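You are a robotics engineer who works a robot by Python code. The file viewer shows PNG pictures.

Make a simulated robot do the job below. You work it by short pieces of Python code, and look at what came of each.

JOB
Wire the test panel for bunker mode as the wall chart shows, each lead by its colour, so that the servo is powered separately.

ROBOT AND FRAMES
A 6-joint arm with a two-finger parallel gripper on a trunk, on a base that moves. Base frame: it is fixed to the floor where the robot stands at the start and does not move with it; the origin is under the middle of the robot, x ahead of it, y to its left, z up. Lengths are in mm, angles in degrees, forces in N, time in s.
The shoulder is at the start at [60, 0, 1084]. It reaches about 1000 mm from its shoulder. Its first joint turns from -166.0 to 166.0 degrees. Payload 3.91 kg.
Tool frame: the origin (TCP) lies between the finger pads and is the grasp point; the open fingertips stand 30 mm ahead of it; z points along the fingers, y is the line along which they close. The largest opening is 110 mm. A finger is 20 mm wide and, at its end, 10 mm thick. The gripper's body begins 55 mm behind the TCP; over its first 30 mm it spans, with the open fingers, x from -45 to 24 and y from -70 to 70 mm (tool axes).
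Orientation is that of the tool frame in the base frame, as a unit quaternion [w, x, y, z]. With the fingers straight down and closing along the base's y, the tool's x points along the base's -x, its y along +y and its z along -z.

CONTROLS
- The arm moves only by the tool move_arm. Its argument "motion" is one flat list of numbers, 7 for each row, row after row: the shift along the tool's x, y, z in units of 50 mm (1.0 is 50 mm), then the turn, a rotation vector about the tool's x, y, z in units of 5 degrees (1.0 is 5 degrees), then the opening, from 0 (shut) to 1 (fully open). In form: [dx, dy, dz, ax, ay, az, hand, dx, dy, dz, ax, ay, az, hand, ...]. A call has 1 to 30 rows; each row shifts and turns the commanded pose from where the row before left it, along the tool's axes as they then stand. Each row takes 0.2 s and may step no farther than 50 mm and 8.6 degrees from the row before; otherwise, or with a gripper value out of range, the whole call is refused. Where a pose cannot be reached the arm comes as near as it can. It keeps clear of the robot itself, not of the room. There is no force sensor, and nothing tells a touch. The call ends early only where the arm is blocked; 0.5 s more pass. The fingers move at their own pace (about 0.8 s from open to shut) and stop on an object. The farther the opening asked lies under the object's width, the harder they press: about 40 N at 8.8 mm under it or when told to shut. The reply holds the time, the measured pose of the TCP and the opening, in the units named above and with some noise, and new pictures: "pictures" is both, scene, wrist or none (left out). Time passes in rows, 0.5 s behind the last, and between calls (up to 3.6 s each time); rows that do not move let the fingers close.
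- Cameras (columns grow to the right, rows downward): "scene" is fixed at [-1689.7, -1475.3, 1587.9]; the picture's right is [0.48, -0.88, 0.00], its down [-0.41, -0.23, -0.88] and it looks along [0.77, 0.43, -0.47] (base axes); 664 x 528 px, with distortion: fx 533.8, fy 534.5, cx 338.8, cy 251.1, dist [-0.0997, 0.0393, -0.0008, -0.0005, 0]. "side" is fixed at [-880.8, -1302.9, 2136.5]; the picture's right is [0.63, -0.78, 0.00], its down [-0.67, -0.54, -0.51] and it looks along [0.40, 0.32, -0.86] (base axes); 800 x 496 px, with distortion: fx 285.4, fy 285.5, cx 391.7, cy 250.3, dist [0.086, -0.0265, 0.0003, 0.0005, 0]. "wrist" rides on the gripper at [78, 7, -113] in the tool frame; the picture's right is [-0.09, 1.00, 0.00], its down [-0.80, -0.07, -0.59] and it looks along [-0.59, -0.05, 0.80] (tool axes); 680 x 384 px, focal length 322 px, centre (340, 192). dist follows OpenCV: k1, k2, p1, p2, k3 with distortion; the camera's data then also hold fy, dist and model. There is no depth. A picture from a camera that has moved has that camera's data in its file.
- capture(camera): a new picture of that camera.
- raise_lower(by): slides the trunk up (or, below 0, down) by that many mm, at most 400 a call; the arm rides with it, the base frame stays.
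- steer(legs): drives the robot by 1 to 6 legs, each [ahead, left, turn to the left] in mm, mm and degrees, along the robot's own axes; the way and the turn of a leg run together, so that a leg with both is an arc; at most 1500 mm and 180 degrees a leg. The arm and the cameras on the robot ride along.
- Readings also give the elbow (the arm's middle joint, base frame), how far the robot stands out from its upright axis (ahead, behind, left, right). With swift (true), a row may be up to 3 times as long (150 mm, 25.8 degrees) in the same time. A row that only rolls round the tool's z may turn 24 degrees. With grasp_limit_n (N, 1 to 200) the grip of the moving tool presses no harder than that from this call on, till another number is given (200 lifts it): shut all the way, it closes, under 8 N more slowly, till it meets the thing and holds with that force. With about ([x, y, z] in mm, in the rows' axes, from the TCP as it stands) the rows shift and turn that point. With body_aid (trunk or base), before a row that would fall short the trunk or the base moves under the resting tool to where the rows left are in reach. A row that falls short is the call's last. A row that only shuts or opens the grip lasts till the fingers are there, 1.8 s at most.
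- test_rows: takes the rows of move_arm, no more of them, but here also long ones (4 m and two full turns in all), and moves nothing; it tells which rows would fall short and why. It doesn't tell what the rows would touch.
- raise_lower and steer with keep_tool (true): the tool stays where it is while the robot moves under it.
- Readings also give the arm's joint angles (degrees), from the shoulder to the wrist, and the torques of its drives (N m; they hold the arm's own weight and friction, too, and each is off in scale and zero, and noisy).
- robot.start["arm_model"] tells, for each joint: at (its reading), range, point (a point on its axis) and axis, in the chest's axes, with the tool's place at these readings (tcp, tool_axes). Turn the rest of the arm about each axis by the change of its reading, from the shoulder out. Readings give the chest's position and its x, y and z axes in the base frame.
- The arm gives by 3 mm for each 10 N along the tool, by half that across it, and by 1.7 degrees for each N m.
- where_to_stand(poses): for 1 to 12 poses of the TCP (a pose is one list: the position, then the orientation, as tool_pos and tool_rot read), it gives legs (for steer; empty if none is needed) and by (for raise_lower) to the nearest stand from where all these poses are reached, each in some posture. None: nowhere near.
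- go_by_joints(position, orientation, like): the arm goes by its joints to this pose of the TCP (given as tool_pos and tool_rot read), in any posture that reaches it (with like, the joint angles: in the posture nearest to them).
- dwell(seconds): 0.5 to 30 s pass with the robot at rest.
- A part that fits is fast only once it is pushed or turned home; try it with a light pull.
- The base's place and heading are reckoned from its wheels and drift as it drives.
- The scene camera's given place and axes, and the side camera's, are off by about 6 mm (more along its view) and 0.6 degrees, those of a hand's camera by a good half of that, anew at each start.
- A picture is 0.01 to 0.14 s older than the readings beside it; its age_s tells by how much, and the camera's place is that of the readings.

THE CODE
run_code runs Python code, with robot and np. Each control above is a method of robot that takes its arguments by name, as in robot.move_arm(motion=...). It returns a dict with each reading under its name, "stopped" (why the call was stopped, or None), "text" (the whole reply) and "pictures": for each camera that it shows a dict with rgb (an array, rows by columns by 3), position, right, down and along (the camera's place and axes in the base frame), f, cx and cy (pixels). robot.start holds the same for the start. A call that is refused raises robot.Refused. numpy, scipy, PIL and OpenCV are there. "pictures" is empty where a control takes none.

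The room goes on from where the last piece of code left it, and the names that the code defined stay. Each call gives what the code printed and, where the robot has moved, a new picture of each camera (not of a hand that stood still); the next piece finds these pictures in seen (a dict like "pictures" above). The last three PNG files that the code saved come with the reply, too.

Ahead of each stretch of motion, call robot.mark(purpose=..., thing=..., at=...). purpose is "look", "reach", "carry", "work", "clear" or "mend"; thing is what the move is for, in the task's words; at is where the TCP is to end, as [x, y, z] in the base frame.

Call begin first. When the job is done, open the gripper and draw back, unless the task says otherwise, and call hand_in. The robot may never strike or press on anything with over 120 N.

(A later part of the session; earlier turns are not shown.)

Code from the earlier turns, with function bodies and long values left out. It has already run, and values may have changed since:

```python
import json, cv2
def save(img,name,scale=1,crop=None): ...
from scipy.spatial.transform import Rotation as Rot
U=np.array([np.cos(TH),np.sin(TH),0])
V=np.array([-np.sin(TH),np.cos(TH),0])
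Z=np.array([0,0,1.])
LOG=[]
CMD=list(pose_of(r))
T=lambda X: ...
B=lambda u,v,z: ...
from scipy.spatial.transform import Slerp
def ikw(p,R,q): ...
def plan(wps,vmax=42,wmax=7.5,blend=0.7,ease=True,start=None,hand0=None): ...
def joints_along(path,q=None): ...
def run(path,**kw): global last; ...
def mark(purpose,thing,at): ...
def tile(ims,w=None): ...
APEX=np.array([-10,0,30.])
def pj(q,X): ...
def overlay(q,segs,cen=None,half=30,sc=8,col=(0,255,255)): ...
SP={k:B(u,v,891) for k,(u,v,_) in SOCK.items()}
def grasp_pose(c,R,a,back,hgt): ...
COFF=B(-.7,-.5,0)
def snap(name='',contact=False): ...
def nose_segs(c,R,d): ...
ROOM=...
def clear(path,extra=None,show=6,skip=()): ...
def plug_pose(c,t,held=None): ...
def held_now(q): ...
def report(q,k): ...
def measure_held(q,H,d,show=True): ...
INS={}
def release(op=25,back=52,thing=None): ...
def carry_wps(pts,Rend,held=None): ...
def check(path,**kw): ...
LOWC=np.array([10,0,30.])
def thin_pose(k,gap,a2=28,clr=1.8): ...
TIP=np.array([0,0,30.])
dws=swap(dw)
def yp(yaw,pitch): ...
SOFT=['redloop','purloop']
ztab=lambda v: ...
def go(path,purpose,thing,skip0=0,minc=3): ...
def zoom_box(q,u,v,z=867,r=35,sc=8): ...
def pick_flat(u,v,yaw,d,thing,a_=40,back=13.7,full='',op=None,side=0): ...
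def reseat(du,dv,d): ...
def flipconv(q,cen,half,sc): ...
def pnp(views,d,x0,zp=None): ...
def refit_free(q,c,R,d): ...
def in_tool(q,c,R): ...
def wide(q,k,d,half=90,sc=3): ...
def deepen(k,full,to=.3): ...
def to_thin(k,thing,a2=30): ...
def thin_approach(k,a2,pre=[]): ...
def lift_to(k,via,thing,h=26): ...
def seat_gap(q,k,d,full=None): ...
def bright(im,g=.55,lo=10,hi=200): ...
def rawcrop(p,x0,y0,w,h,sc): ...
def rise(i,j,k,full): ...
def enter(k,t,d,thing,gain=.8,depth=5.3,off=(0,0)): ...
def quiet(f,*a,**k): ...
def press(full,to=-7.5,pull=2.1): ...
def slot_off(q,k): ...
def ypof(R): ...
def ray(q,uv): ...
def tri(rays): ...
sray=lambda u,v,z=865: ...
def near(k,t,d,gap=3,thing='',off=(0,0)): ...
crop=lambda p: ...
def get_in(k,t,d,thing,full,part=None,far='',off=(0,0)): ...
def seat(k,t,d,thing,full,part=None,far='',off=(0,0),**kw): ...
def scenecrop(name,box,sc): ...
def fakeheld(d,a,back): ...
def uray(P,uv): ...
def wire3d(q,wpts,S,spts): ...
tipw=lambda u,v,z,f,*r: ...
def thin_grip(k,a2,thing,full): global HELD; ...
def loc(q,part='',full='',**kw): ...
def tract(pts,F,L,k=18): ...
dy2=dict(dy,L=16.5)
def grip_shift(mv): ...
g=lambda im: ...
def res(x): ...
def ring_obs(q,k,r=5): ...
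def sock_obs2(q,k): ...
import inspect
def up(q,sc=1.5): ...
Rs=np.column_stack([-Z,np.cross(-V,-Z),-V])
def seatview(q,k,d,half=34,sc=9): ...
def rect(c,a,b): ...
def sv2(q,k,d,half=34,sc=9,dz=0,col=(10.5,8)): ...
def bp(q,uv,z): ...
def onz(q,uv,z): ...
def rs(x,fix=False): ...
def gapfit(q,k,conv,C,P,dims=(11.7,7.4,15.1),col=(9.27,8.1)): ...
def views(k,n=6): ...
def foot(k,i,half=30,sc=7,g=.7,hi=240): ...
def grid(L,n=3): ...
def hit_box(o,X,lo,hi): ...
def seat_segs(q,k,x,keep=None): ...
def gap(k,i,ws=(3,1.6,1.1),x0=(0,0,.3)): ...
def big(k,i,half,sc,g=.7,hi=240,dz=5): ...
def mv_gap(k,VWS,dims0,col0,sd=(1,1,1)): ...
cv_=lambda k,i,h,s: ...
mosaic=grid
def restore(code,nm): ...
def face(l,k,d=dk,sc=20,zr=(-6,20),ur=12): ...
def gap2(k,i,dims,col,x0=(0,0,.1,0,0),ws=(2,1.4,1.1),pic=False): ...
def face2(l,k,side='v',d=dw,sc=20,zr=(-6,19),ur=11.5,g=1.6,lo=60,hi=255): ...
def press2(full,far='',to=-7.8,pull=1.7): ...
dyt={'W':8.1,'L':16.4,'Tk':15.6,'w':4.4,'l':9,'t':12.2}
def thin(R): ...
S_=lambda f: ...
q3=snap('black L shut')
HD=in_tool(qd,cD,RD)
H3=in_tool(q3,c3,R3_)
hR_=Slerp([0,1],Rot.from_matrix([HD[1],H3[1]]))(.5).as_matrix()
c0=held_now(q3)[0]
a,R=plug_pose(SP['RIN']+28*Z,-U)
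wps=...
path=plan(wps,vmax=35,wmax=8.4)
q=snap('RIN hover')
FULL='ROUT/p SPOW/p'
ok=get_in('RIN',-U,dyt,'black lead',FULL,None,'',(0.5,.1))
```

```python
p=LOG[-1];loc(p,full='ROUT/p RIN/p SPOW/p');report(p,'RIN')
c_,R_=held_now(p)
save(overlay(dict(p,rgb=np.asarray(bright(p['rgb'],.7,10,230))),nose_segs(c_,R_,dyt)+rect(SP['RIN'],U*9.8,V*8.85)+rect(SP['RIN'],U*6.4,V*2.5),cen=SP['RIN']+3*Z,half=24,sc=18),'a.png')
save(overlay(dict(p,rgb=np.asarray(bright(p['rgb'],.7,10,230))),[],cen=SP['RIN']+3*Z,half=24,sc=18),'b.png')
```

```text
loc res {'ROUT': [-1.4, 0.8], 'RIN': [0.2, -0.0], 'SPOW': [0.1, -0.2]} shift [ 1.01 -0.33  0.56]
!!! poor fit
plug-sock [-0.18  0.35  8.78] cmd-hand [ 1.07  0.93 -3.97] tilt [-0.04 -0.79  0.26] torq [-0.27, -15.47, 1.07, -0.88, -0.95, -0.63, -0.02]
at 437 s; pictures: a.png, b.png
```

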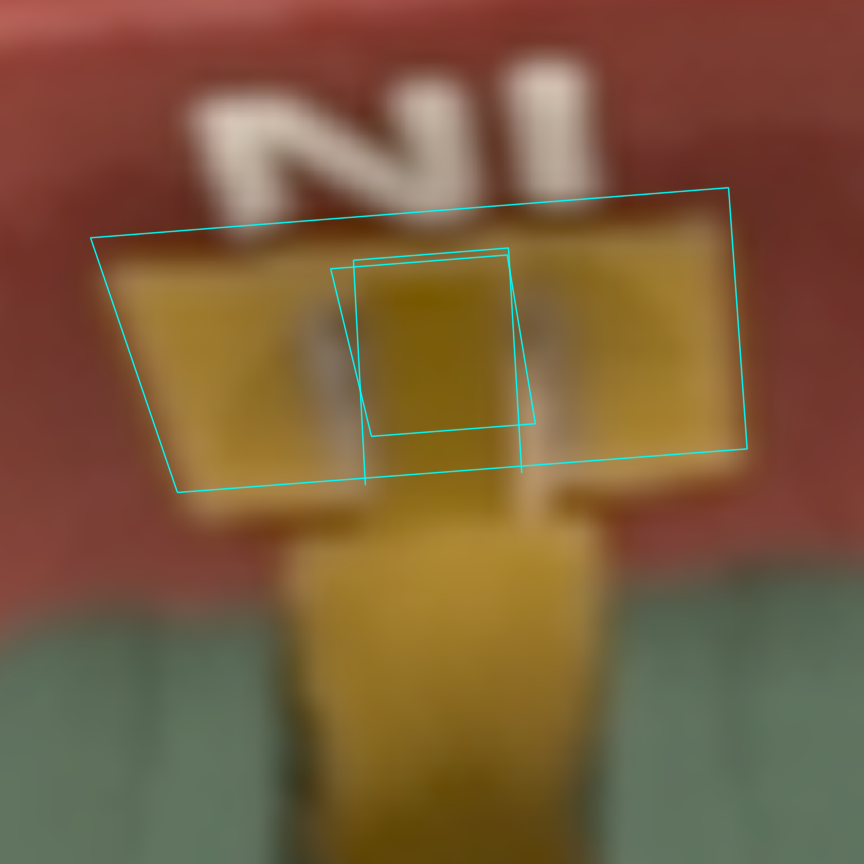

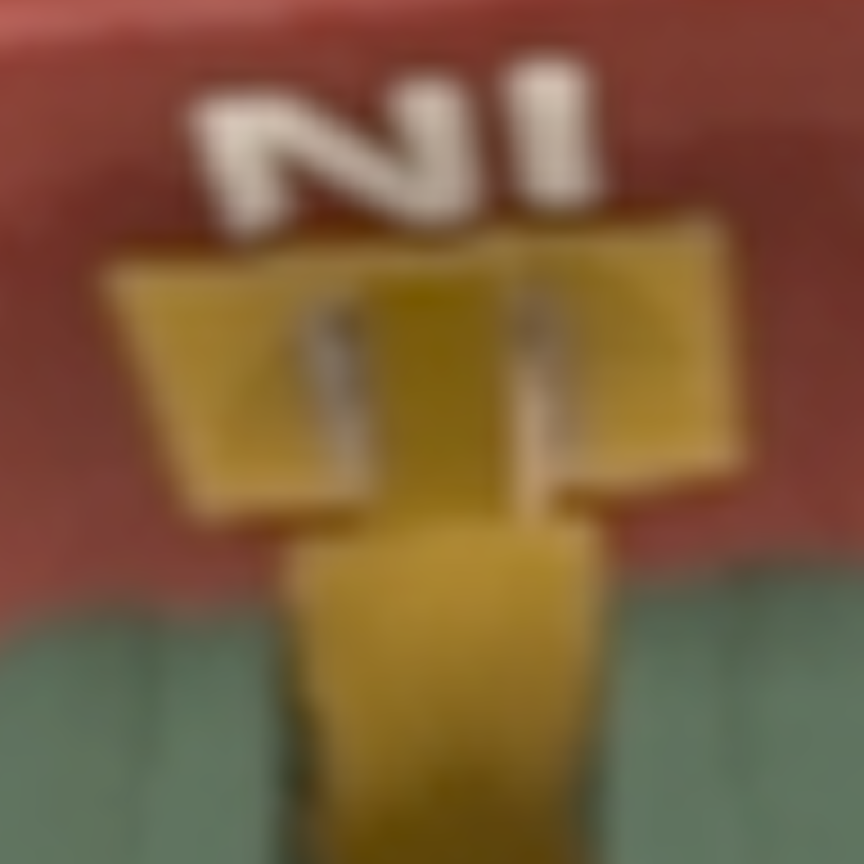

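```python
reseat(2.2,-.4,dyt)
p=snap('entered',True);loc(p,full='ROUT/p SPOW/p');report(p,'RIN');save(tile([crop(LOG[-2]),crop(p)]),'a.png')
```

```text
t 437.8 at [ 541.96 -480.26  929.2 ] err [-1.95 -1.59  1.8 ] deg 0.37 open 7.0 stopped None q [  40.3   44.3   95.    77.9   26.7 -108.8] chestz 1084.7
   plug-sock [ 2.1  -0.14  7.16] cmd 4.2 torq [ -0.46 -19.    -2.37  -0.49  -0.18  -0.04]
loc res {'ROUT': [0.1, -0.2], 'SPOW': [-0.1, 0.1]} shift [ 2.52  0.2  -1.01]
plug-sock [ 3.83 -0.22  6.43] cmd-hand [-0.94  1.1  -1.27] tilt [ 0.14 -0.41  0.01] torq [-0.46, -19.0, 0.57, -2.37, -0.49, -0.18, -0.04]
at 438 s; pictures: scene, wrist, side, a.png
```

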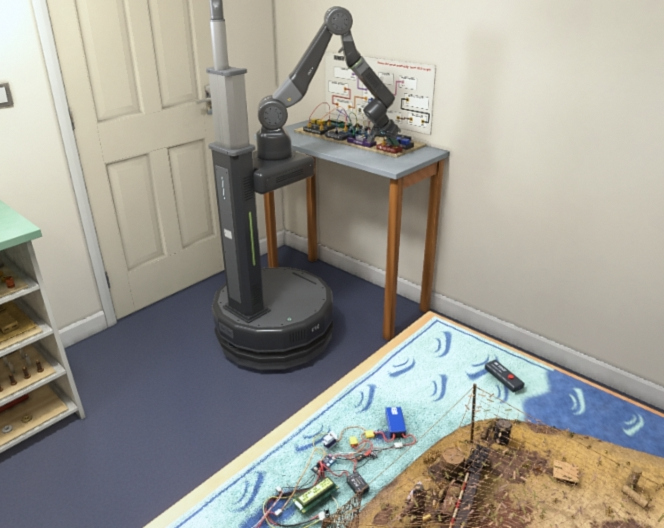

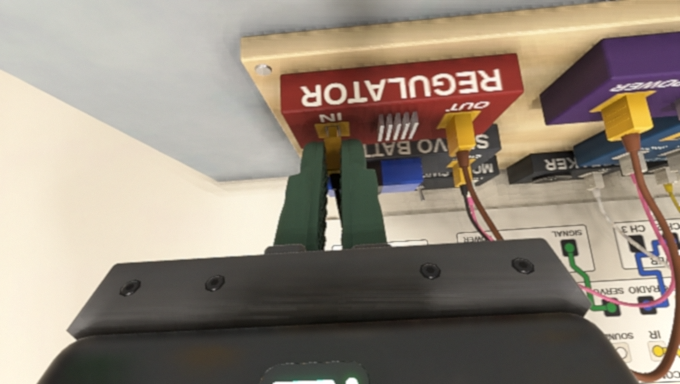

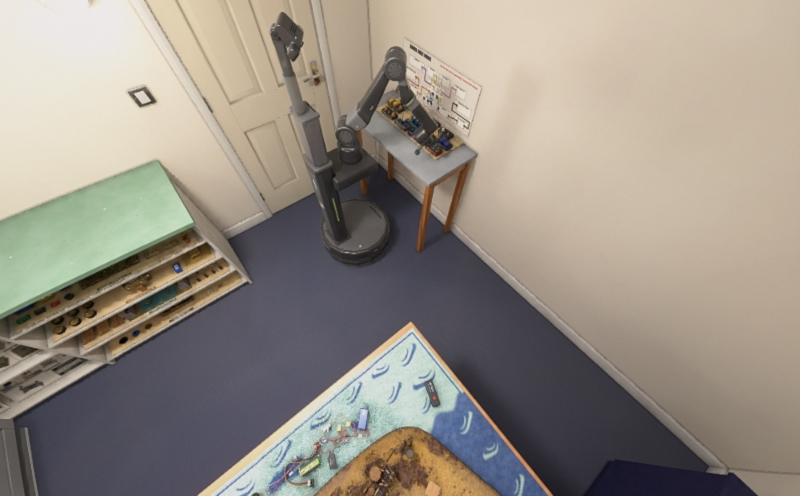

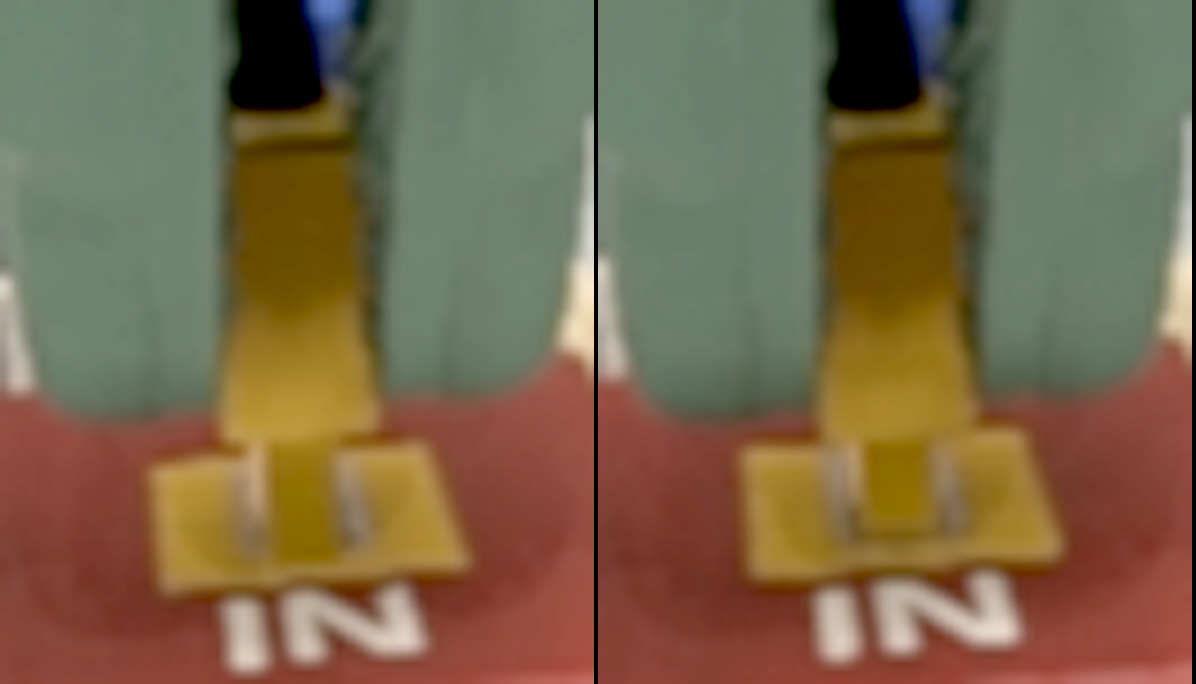

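```python
pc,Rc=INS['pc'],INS['Rc'];h0=(CMD[0]-pc)[2];mark('work','black lead',INS['a'])
run([(pc+h*Z,Rc,0) for h in np.linspace(h0,-8.5,5)[1:]]);q1=snap('press',True);loc(q1,full=FULL);report(q1,'RIN')
print('low',(q1['hp']+q1['hR']@LOWC)[2]-SP['RIN'][2],'raw hand',T(q1['tp']-pc))
save(crop(q1),'a.png');save(up(q1,2),'b.png')
```

```text
t 438.9 at [ 542.76 -479.77  920.6 ] err [-1.15 -1.09  5.9 ] deg 1.12 open 7.0 stopped None q [  41.    45.6   95.    81.6   27.2 -113.2] chestz 1084.5
loc res {'ROUT': [-0.1, 0.6], 'SPOW': [0.1, -0.2]} shift [-0.71 -0.85  1.95]
plug-sock [ 0.92 -1.25  0.45] cmd-hand [ 2.35  2.13 -7.71] tilt [-0.08 -1.14  0.33] torq [-0.04, -11.08, 0.94, 2.1, -1.57, -1.52, 0.04]
low 1.881897284853494 raw hand [-1.15 -1.09 -2.6 ]
at 439 s; pictures: scene, wrist, side, a.png, b.png
```

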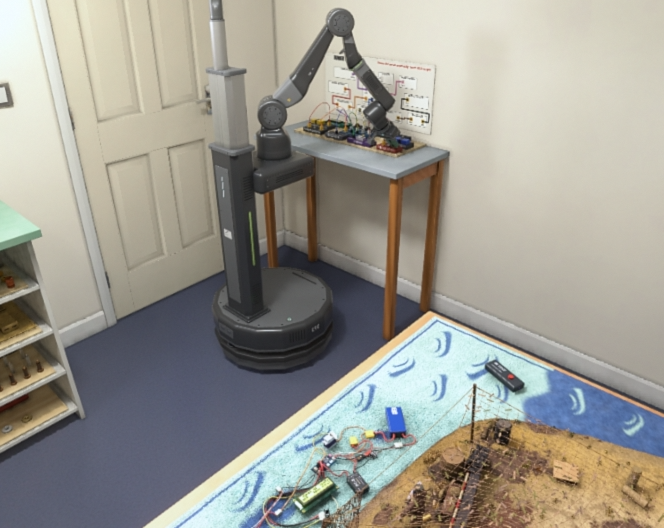

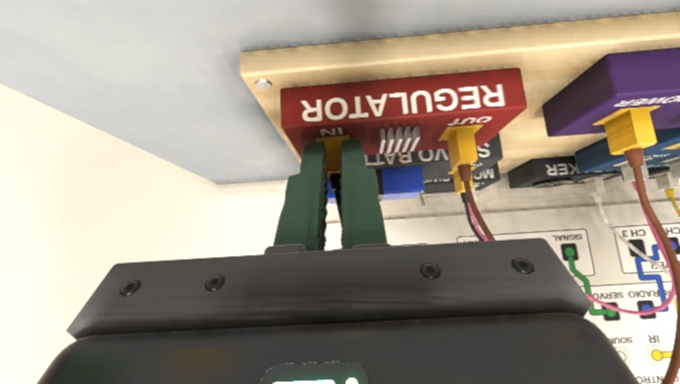

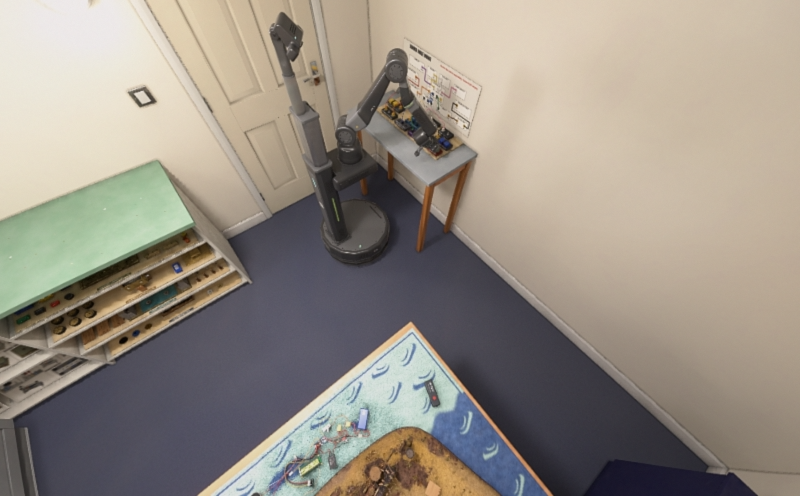

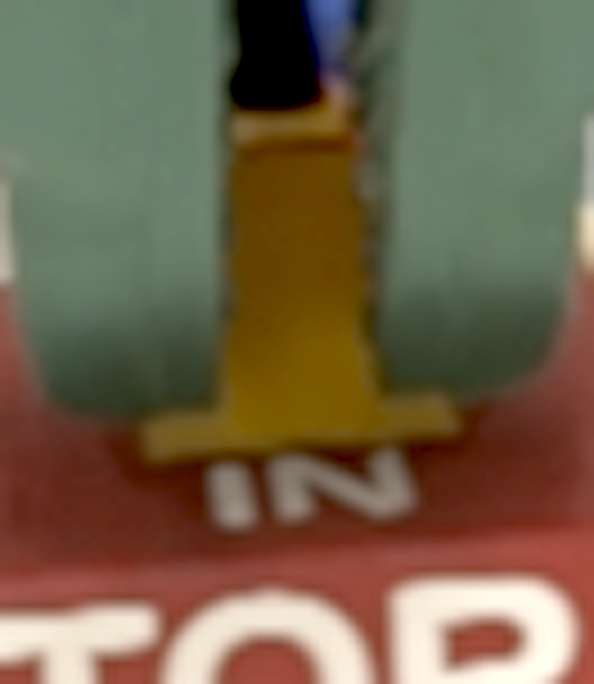

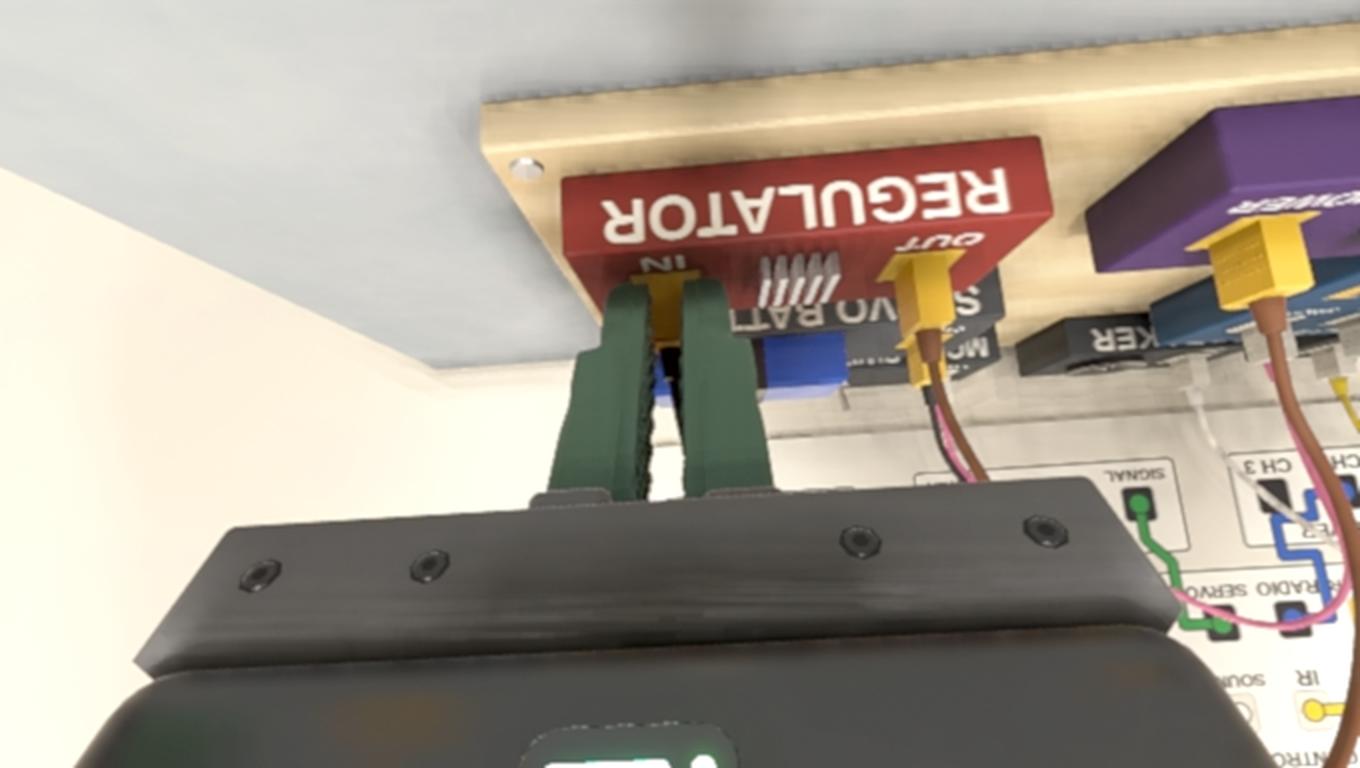

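```python
hm=-.35;INS['home']=hm;print(INS['zoff'])
run([(pc+h*Z,Rc,0) for h in(-4.4,hm,hm+1.7)]);q2=snap('pull',True);loc(q2,full=FULL);report(q2,'RIN')
save(tile([crop(q1),crop(q2)]),'a.png')
```

```text
0.8569968404392854
t 439.6 at [ 543.03 -479.6   921.8 ] err [-0.88 -0.93 -2.75] deg 0.14 open 7.0 stopped None q [  40.2   45.    95.    78.4   26.3 -109.3] chestz 1084.8
loc res {'ROUT': [-0.1, 0.6], 'SPOW': [0.0, -0.3]} shift [-0.57 -0.96  1.15]
plug-sock [ 0.83 -1.27  0.73] cmd-hand [1.87 2.07 1.46] tilt [-0.07 -0.08  0.08] torq [-1.78, -23.99, 1.2, -4.49, 0.13, 0.51, -0.09]
at 440 s; pictures: scene, wrist, side, a.png
```

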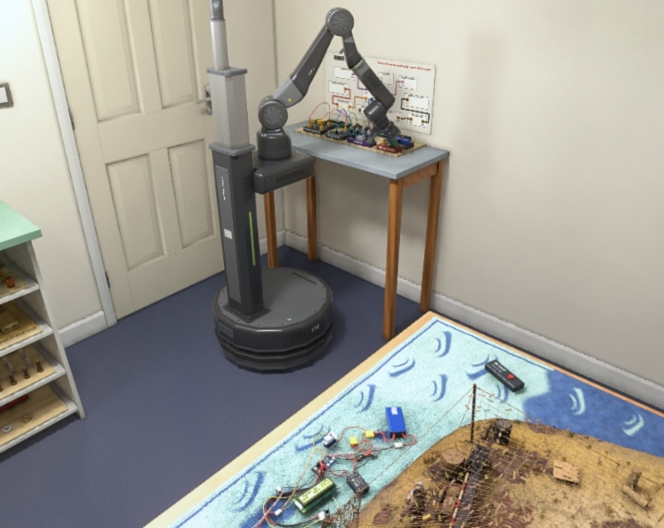

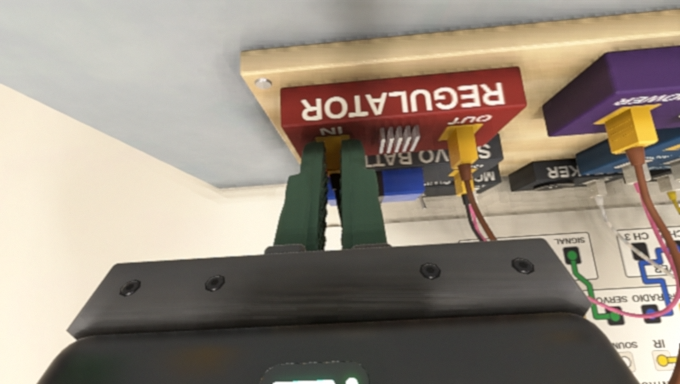

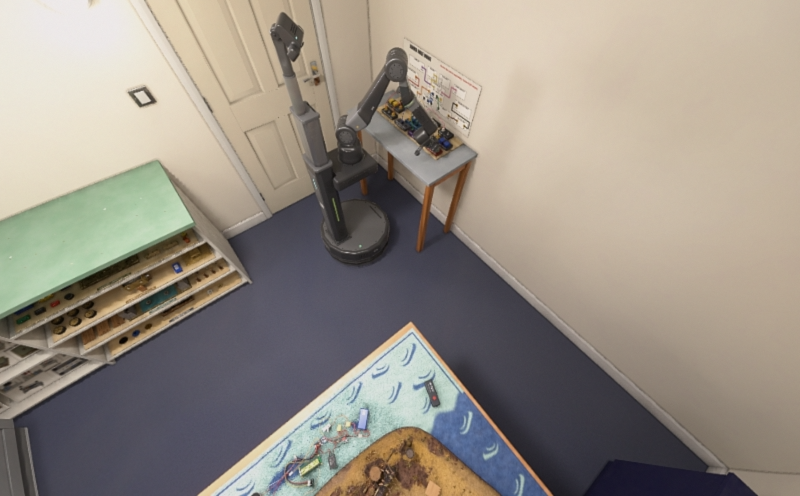

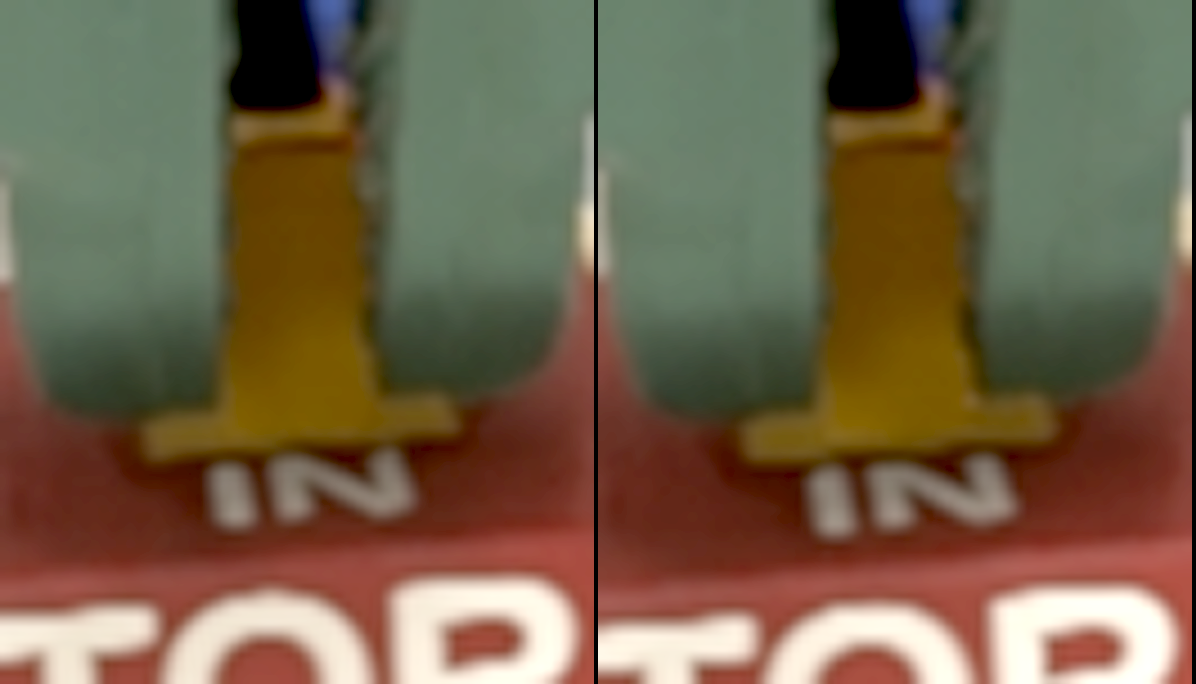

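```python
print([(i,l['name']) for i,l in enumerate(LOG)][190:])
ii=[i for i,l in enumerate(LOG) if l['name']=='SBAT hover'][0]
save(tile([np.asarray(bright(np.asarray(rawcrop(LOG[i],313,120,42,70,7)),.6,15,200)) for i in (ii-1,ii+1,ii+2,ii+3,ii+4,ii+5)]),'a.png')
```

```text
[(190, 'brown lead shut'), (191, 'SPOW hover'), (192, 'SPOW near'), (193, 'entered'), (194, 'press'), (195, 'pull'), (196, 'brown L hover'), (197, 'brown lead down'), (198, 'brown L shut'), (199, 'ROUT hover'), (200, 'ROUT near'), (201, 'entered'), (202, 'press'), (203, 'pull'), (204, 'black R hover'), (205, 'black lead down'), (206, 'black lead shut'), (207, 'SBAT hover'), (208, 'SBAT hover2'), (209, 'SBAT near'), (210, 'entered'), (211, 'press'), (212, 'pull'), (213, 'black L way'), (214, 'black L down'), (215, 'black L shut'), (216, 'RIN hover'), (217, 'RIN near'), (218, 'entered'), (219, 'entered'), (220, 'press'), (221, 'pull')]
at 440 s; pictures: a.png
```

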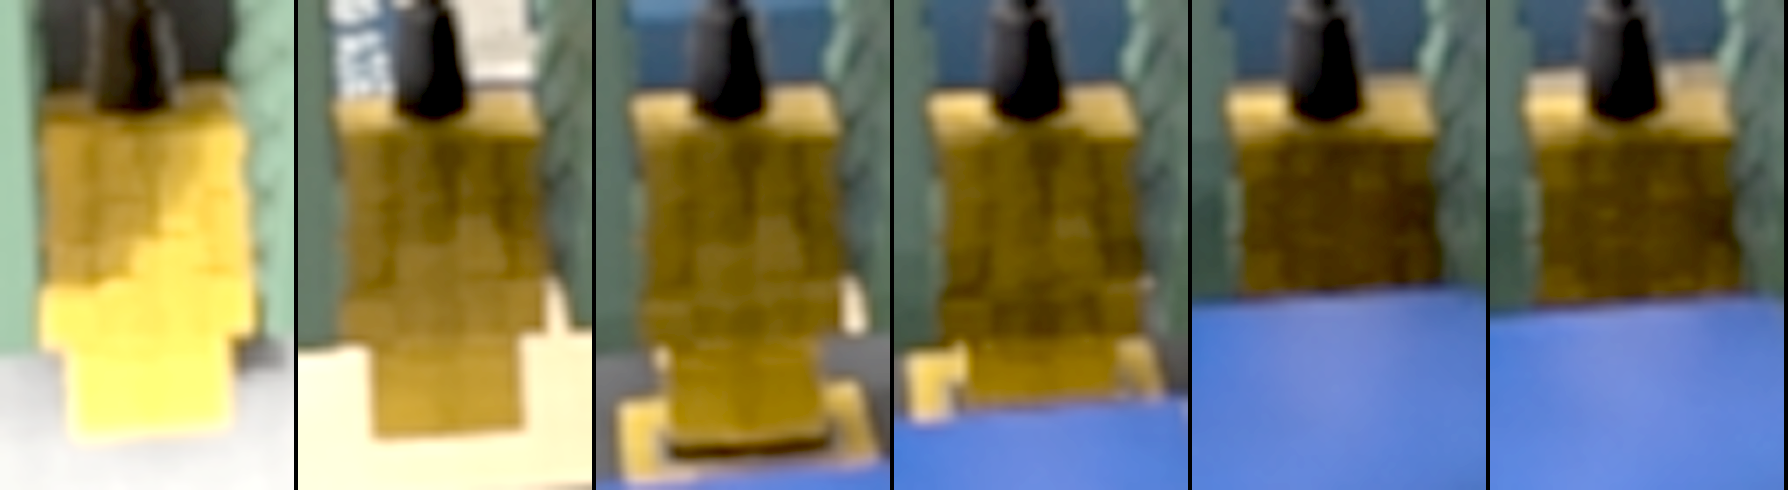

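```python
Hk=(np.array([1.99,-.01,39.55]),LOG[211]['hR'].T@Rs)
ims=[]
for i in (208,209,210):
    l=LOG[i];loc(l,full='MSW/p ROUT/p SPOW/p');c_=l['hp']+l['hR']@Hk[0];print(T(c_-SP['SBAT']))
    ims.append(overlay(dict(l,rgb=np.asarray(bright(l['rgb'],.7,10,230))),rect(SP['SBAT'],U*9.8,V*8.85)+nose_segs(c_,Rs,dy2)+rect(c_,U*7.7,V*4.1)[:1],cen=SP['SBAT']+5*Z,half=26,sc=11))
save(np.hstack(ims),'a.png');print(T(SP['SBAT']))
```

```text
loc res {'MSW': [0.2, 0.1], 'ROUT': [0.0, -0.3], 'SPOW': [-0.2, 0.2]} shift [-0.67  0.3  -0.49]
[-1.13 -0.23 26.43]
loc res {'MSW': [0.2, 0.1], 'ROUT': [0.0, -0.2], 'SPOW': [-0.3, 0.2]} shift [-1.11  0.71 -0.54]
[-0.36  0.86 10.85]
loc res {'MSW': [0.1, 0.1], 'ROUT': [0.1, -0.2], 'SPOW': [-0.2, 0.3]} shift [-1.02  1.02  0.49]
[0.05 1.07 6.64]
[ 649.54 -387.25  891.67]
at 440 s; pictures: a.png
```

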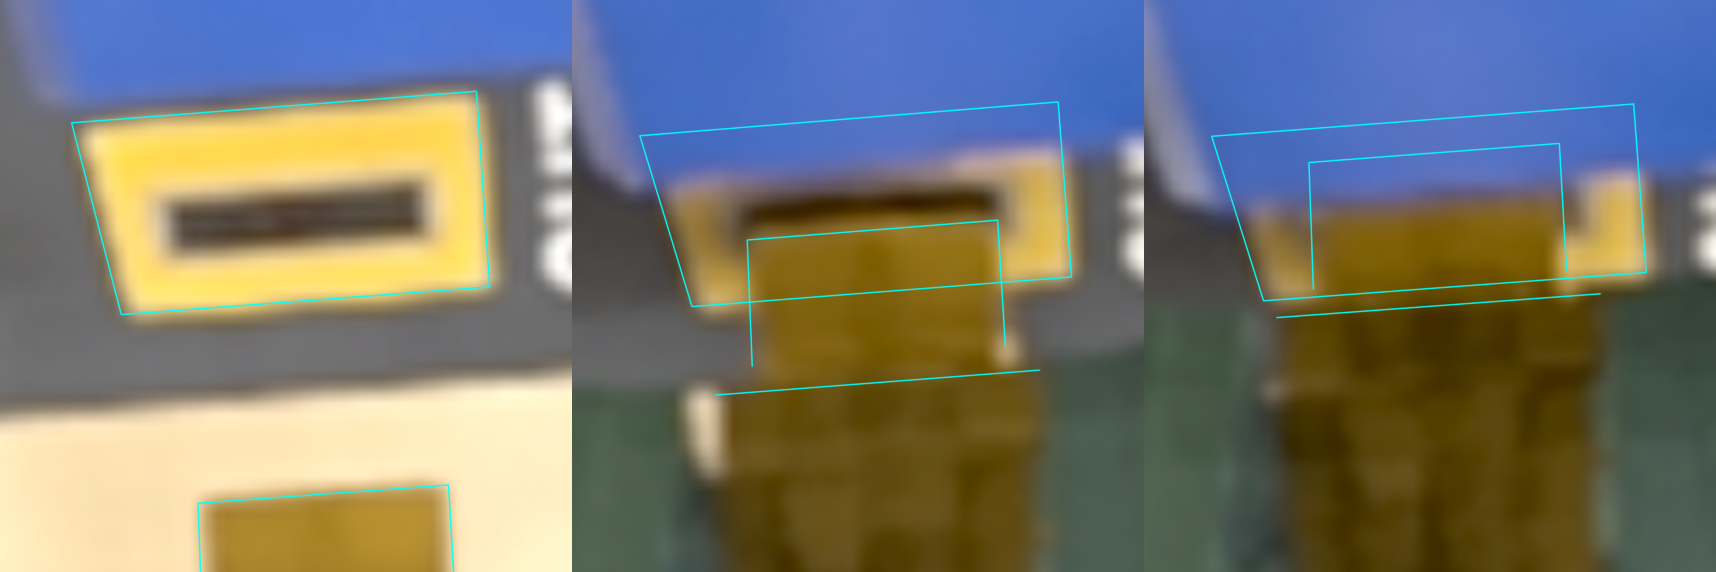

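```python
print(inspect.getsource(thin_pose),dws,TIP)
Rpl=np.column_stack([-Z,np.cross(-U,-Z),-U]);cL=SP['LCD']+.6*Z
aL=12;pg,Rg=grasp_pose(cL,Rpl,aL,20*np.sin(np.radians(aL))+2.4,-9.8);print(T(pg),T(pg+Rg@LOWC),T(pg+Rg@APEX))
for k in('POWER','IR','RADIO','SOUND'):
    u,v,_=T(SP[k]);ROOM[k+'plug']=(u-8,u+8,v-4.5,v+4.5,800,921)
a0=INS['pc']+INS['home']*Z;Rr=INS['Rc'];w1=a0-48*Rr[:,2]
sl=Slerp([0,1],Rot.from_matrix([Rr,Rg]));S_=lambda f:sl(f).as_matrix()
tipw=lambda u,v,z,f,*r:(B(u,v,z)-S_(f)@TIP-COFF,S_(f),*r)
wps=[(w1,Rr,None,.8),tipw(510,-430,990,.15,None),tipw(535,-300,1040,.55,None),tipw(605,-175,1048,.95,None),tipw(636,-140,1025,1,20/110,.7)]
path=plan(wps,vmax=38,wmax=8.4,start=(a0,Rr),hand0=15/110);check(path,skip=SOFT);print(clear(path[2:],skip=[k for k in ROOM if k not in SOFT]))
print(joints_along(path));print(clear([(pg,Rg,17/110)],show=12),ikw(pg,Rg,joints_along(path)[-1]))
```

```text
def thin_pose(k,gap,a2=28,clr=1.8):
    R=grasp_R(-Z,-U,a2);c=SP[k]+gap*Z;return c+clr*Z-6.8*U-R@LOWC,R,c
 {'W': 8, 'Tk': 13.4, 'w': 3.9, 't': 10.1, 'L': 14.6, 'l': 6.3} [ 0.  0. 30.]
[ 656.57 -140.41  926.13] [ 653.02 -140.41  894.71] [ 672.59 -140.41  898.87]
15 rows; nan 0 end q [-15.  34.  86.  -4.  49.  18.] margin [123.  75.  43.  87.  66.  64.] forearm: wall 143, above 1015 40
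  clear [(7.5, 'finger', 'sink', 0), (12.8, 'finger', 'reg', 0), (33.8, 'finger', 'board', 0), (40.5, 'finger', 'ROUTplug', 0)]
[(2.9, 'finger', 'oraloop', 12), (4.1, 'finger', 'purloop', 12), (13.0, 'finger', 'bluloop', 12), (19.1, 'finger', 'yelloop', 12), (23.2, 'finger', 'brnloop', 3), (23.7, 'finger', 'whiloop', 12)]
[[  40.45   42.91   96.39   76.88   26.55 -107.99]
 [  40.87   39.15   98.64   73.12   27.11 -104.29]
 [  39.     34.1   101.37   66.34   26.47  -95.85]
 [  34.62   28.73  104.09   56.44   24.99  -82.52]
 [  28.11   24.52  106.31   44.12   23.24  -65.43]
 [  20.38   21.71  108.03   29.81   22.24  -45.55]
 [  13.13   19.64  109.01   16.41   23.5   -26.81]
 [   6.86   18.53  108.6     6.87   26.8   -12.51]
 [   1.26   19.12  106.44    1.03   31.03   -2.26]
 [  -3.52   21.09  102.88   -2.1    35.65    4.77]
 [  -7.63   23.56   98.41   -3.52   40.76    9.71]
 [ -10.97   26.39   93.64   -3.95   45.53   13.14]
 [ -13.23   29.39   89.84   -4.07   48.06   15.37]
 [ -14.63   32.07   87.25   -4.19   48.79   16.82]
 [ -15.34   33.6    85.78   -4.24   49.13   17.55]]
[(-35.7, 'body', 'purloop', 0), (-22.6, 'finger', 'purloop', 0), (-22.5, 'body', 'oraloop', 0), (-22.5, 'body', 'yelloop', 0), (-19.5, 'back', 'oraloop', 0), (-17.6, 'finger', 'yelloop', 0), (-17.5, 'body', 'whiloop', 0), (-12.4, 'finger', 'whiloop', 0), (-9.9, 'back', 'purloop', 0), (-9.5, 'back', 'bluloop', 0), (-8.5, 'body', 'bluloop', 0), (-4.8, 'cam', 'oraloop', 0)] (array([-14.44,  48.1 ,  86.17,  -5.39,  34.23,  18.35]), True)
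at 440 s; pictures: none, as the robot has not moved
```

```python
w1,Rr=release(15,48)
path=plan(wps,vmax=38,wmax=8.4)
run(path[:4]);qw=snap('way');mark('mend','purple lead',path[-1][0]);run(path[4:])
q=snap('over LCD');save(up(qw,2),'a.png');save(up(q,2),'b.png');save(scenecrop('scene',(290,90,450,180),8),'c.png')
```

```text
t 440.5 at [ 543.16 -479.26  922.5 ] err [-0.75 -0.59 -0.35] deg 0.23 open 14.9 stopped None q [  40.1   45.1   95.    79.2   26.  -110.3] chestz 1085.2
t 441.9 at [ 496.21 -436.8  1001.4 ] err [-1.59 -0.17 -1.57] deg 0.29 open 14.9 stopped None q [ 35.2  29.1 104.2  57.8  25.1 -84.2] chestz 1085.2
t 445.9 at [ 629.61 -139.53 1052.  ] err [-0.85 -0.03 -2.34] deg 0.28 open 19.8 stopped None q [-15.1  33.5  86.5  -4.3  48.2  17.3] chestz 1085.6
at 446 s; pictures: scene, wrist, side, a.png, b.png, c.png
```

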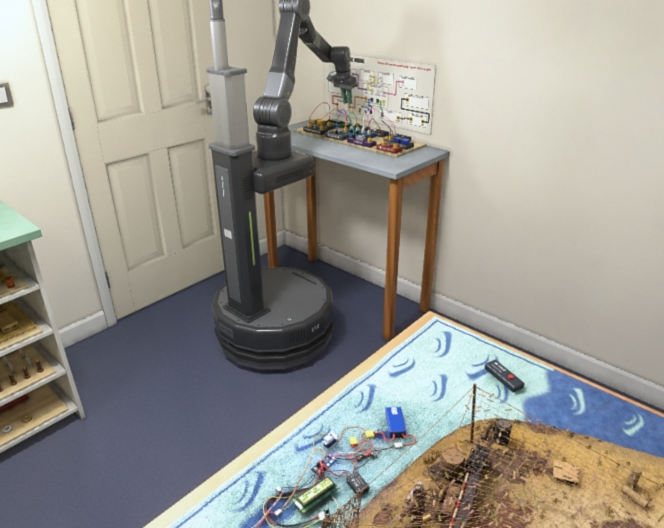

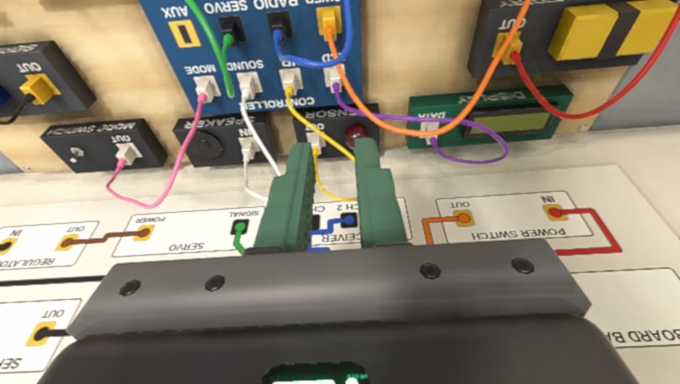

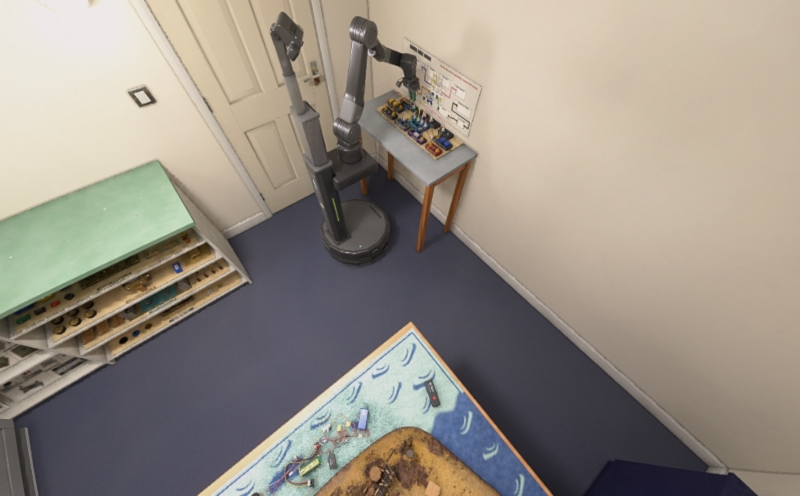

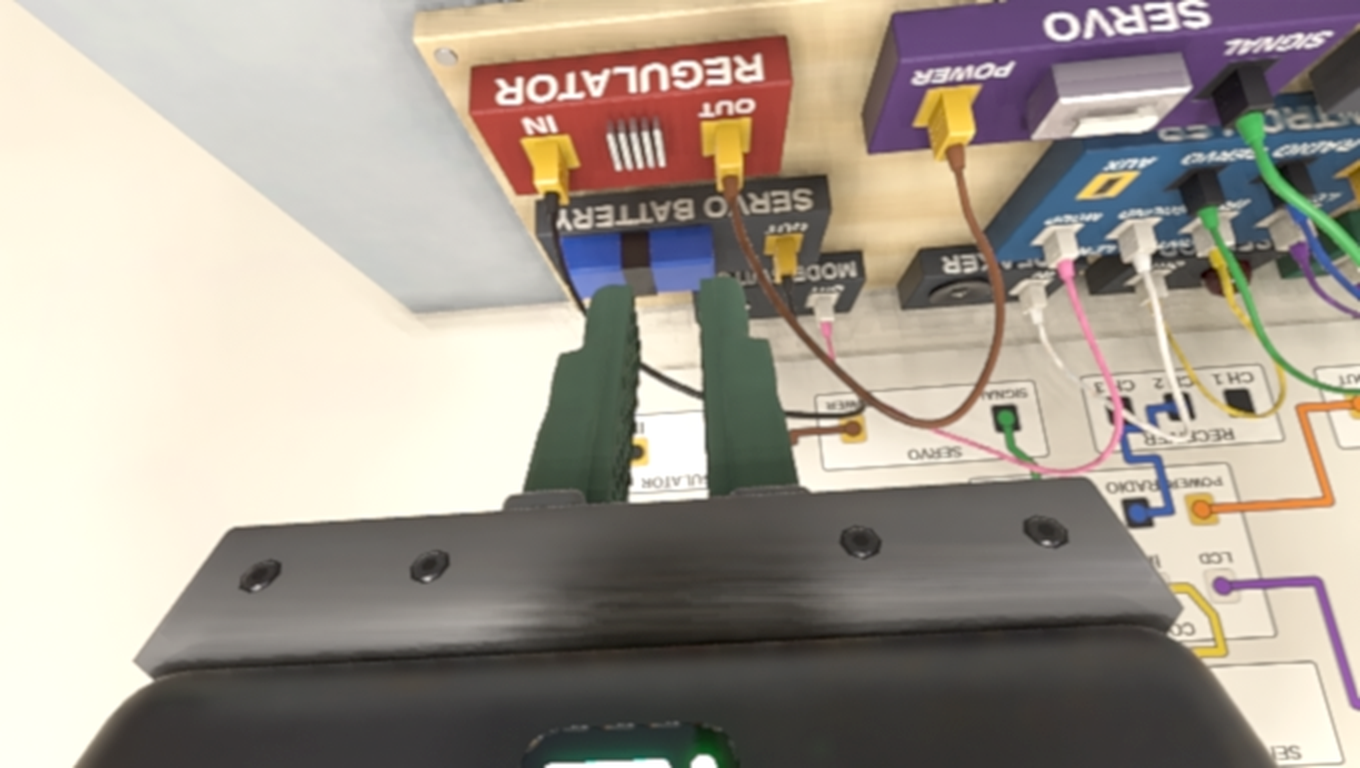

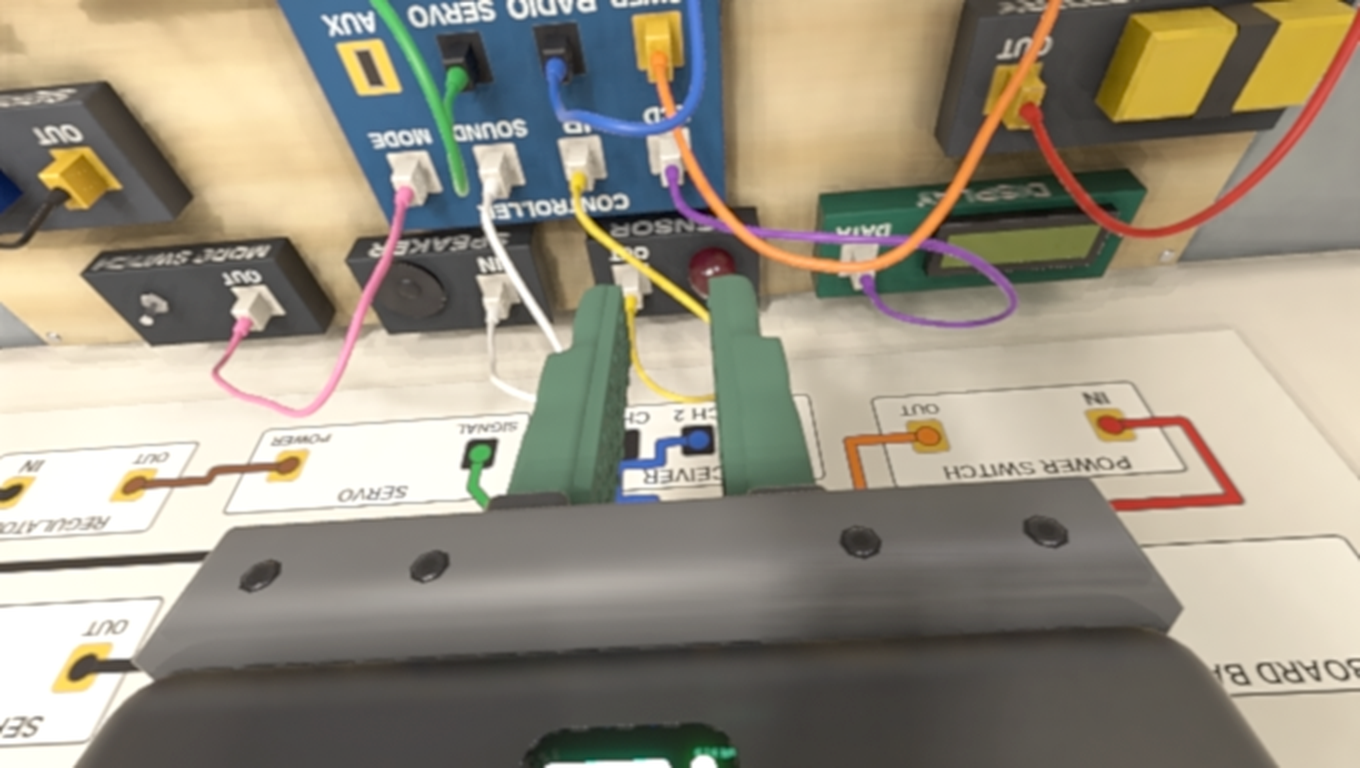

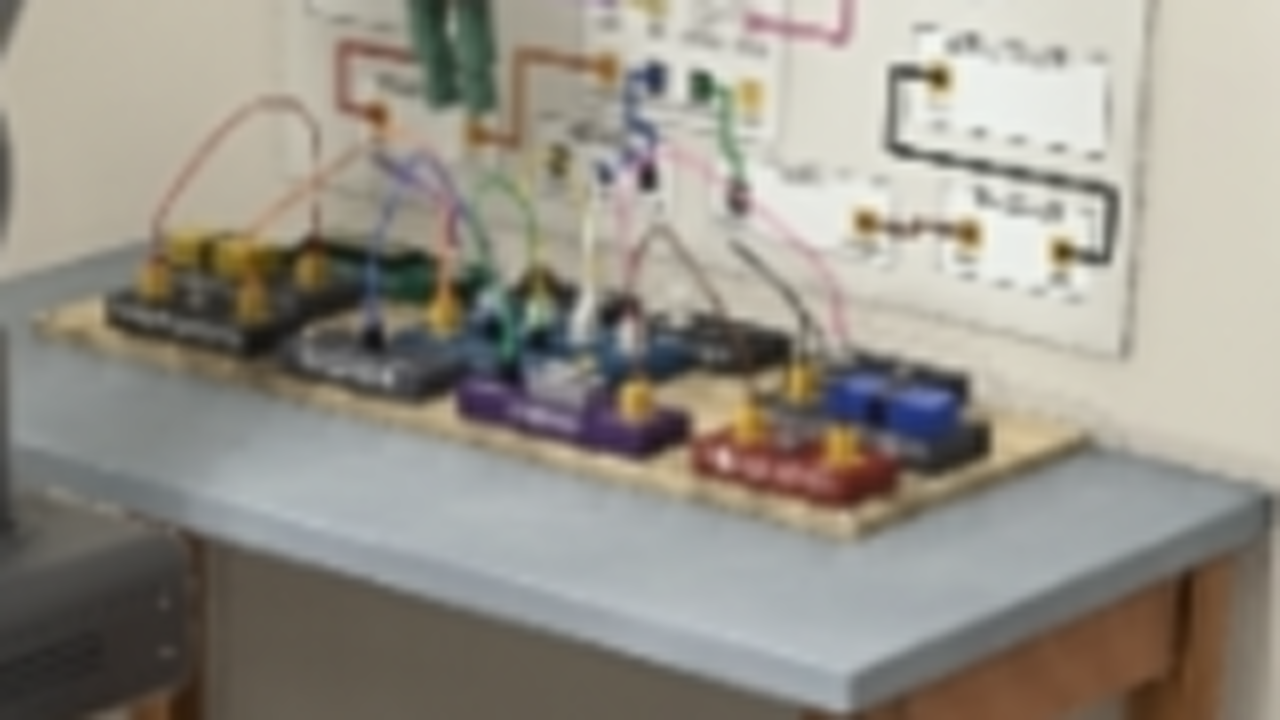

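```python
loc(qw,full='AUX RIN/p ROUT/p SPOW/p');loc(q,full='AUX SBAT/p BAT/p MODE/p')
save(mosaic([gap(k,qw) for k in('RIN','ROUT','SPOW','SBAT','SIG','SERVO')]+[gap(k,q) for k in('SBAT','BAT','POWER')]),'a.png')
W_={'pur':[(336,88),(338,101),(348,110),(365,114),(385,117),(410,119),(440,121),(470,123),(495,135)],
    'ora':[(330,32),(333,52),(340,72),(351,93),(366,112),(390,128),(420,134),(455,124),(480,95),(505,50)],
    'yel':[(289,92),(291,108),(302,121),(320,134),(340,148),(355,159)],
    'blu':[(277,37),(279,53),(295,61),(318,65),(340,58),(348,35),(348,5)]}
cols={'pur':(255,0,255),'ora':(255,120,0),'yel':(200,200,0),'blu':(0,0,255)}
ims=[]
for l in (LOG[191],LOG[176]):
    im=np.array(up(l,2))
    for k in ('pur','ora'):
        for j,uv in enumerate(W_[k][:6]):
            pts_=pj(l,np.array([B(*onz(q,uv,z)) for z in range(920,1031,10)]))*2+.5
            for z,p_ in zip(range(920,1031,10),pts_): cv2.circle(im,tuple(p_.round().astype(int).tolist()),2 if z%50 else 4,cols[k],-1)
            cv2.putText(im,str(j),tuple(pts_[0].round().astype(int).tolist()),0,.4,cols[k],1)
    ims.append(im[300:620,300:900])
save(np.vstack([cv2.resize(i,None,fx=2,fy=2,interpolation=cv2.INTER_CUBIC) for i in ims]),'b.png')
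```

```text
loc res {'AUX': [-0.1, -0.0], 'RIN': [0.2, 0.0], 'ROUT': [-0.1, 0.8], 'SPOW': [0.0, -0.5]} shift [ 0.82  0.76 -0.45]
!!! poor fit
loc res {'AUX': [-0.0, -0.1], 'SBAT': [-0.0, 0.1], 'BAT': [-0.1, -0.0], 'MODE': [0.2, -0.0]} shift [ 0.35  0.42 -1.07]
RIN  gap -0.62 [ 2.08  0.03 -0.62] e 0.18
ROUT  gap 2.89 [-0.94 -0.04  2.89] e 0.31
SPOW  gap -0.21 [ 0.53  0.25 -0.21] e 0.18
SBAT  gap -1.18 [ 1.06  0.35 -1.18] e 0.31
SIG  gap 0.04 [0.3  0.06 0.04] e 0.20
SERVO  gap 2.00 [-3.46 -2.11  2.  ] e 0.24
SBAT  gap -0.06 [ 0.12  0.31 -0.06] e 0.23
BAT  gap -0.29 [ 0.16  0.06 -0.29] e 0.17
POWER  gap -0.74 [ 0.17  0.   -0.74] e 0.19
at 446 s; pictures: a.png, b.png
```

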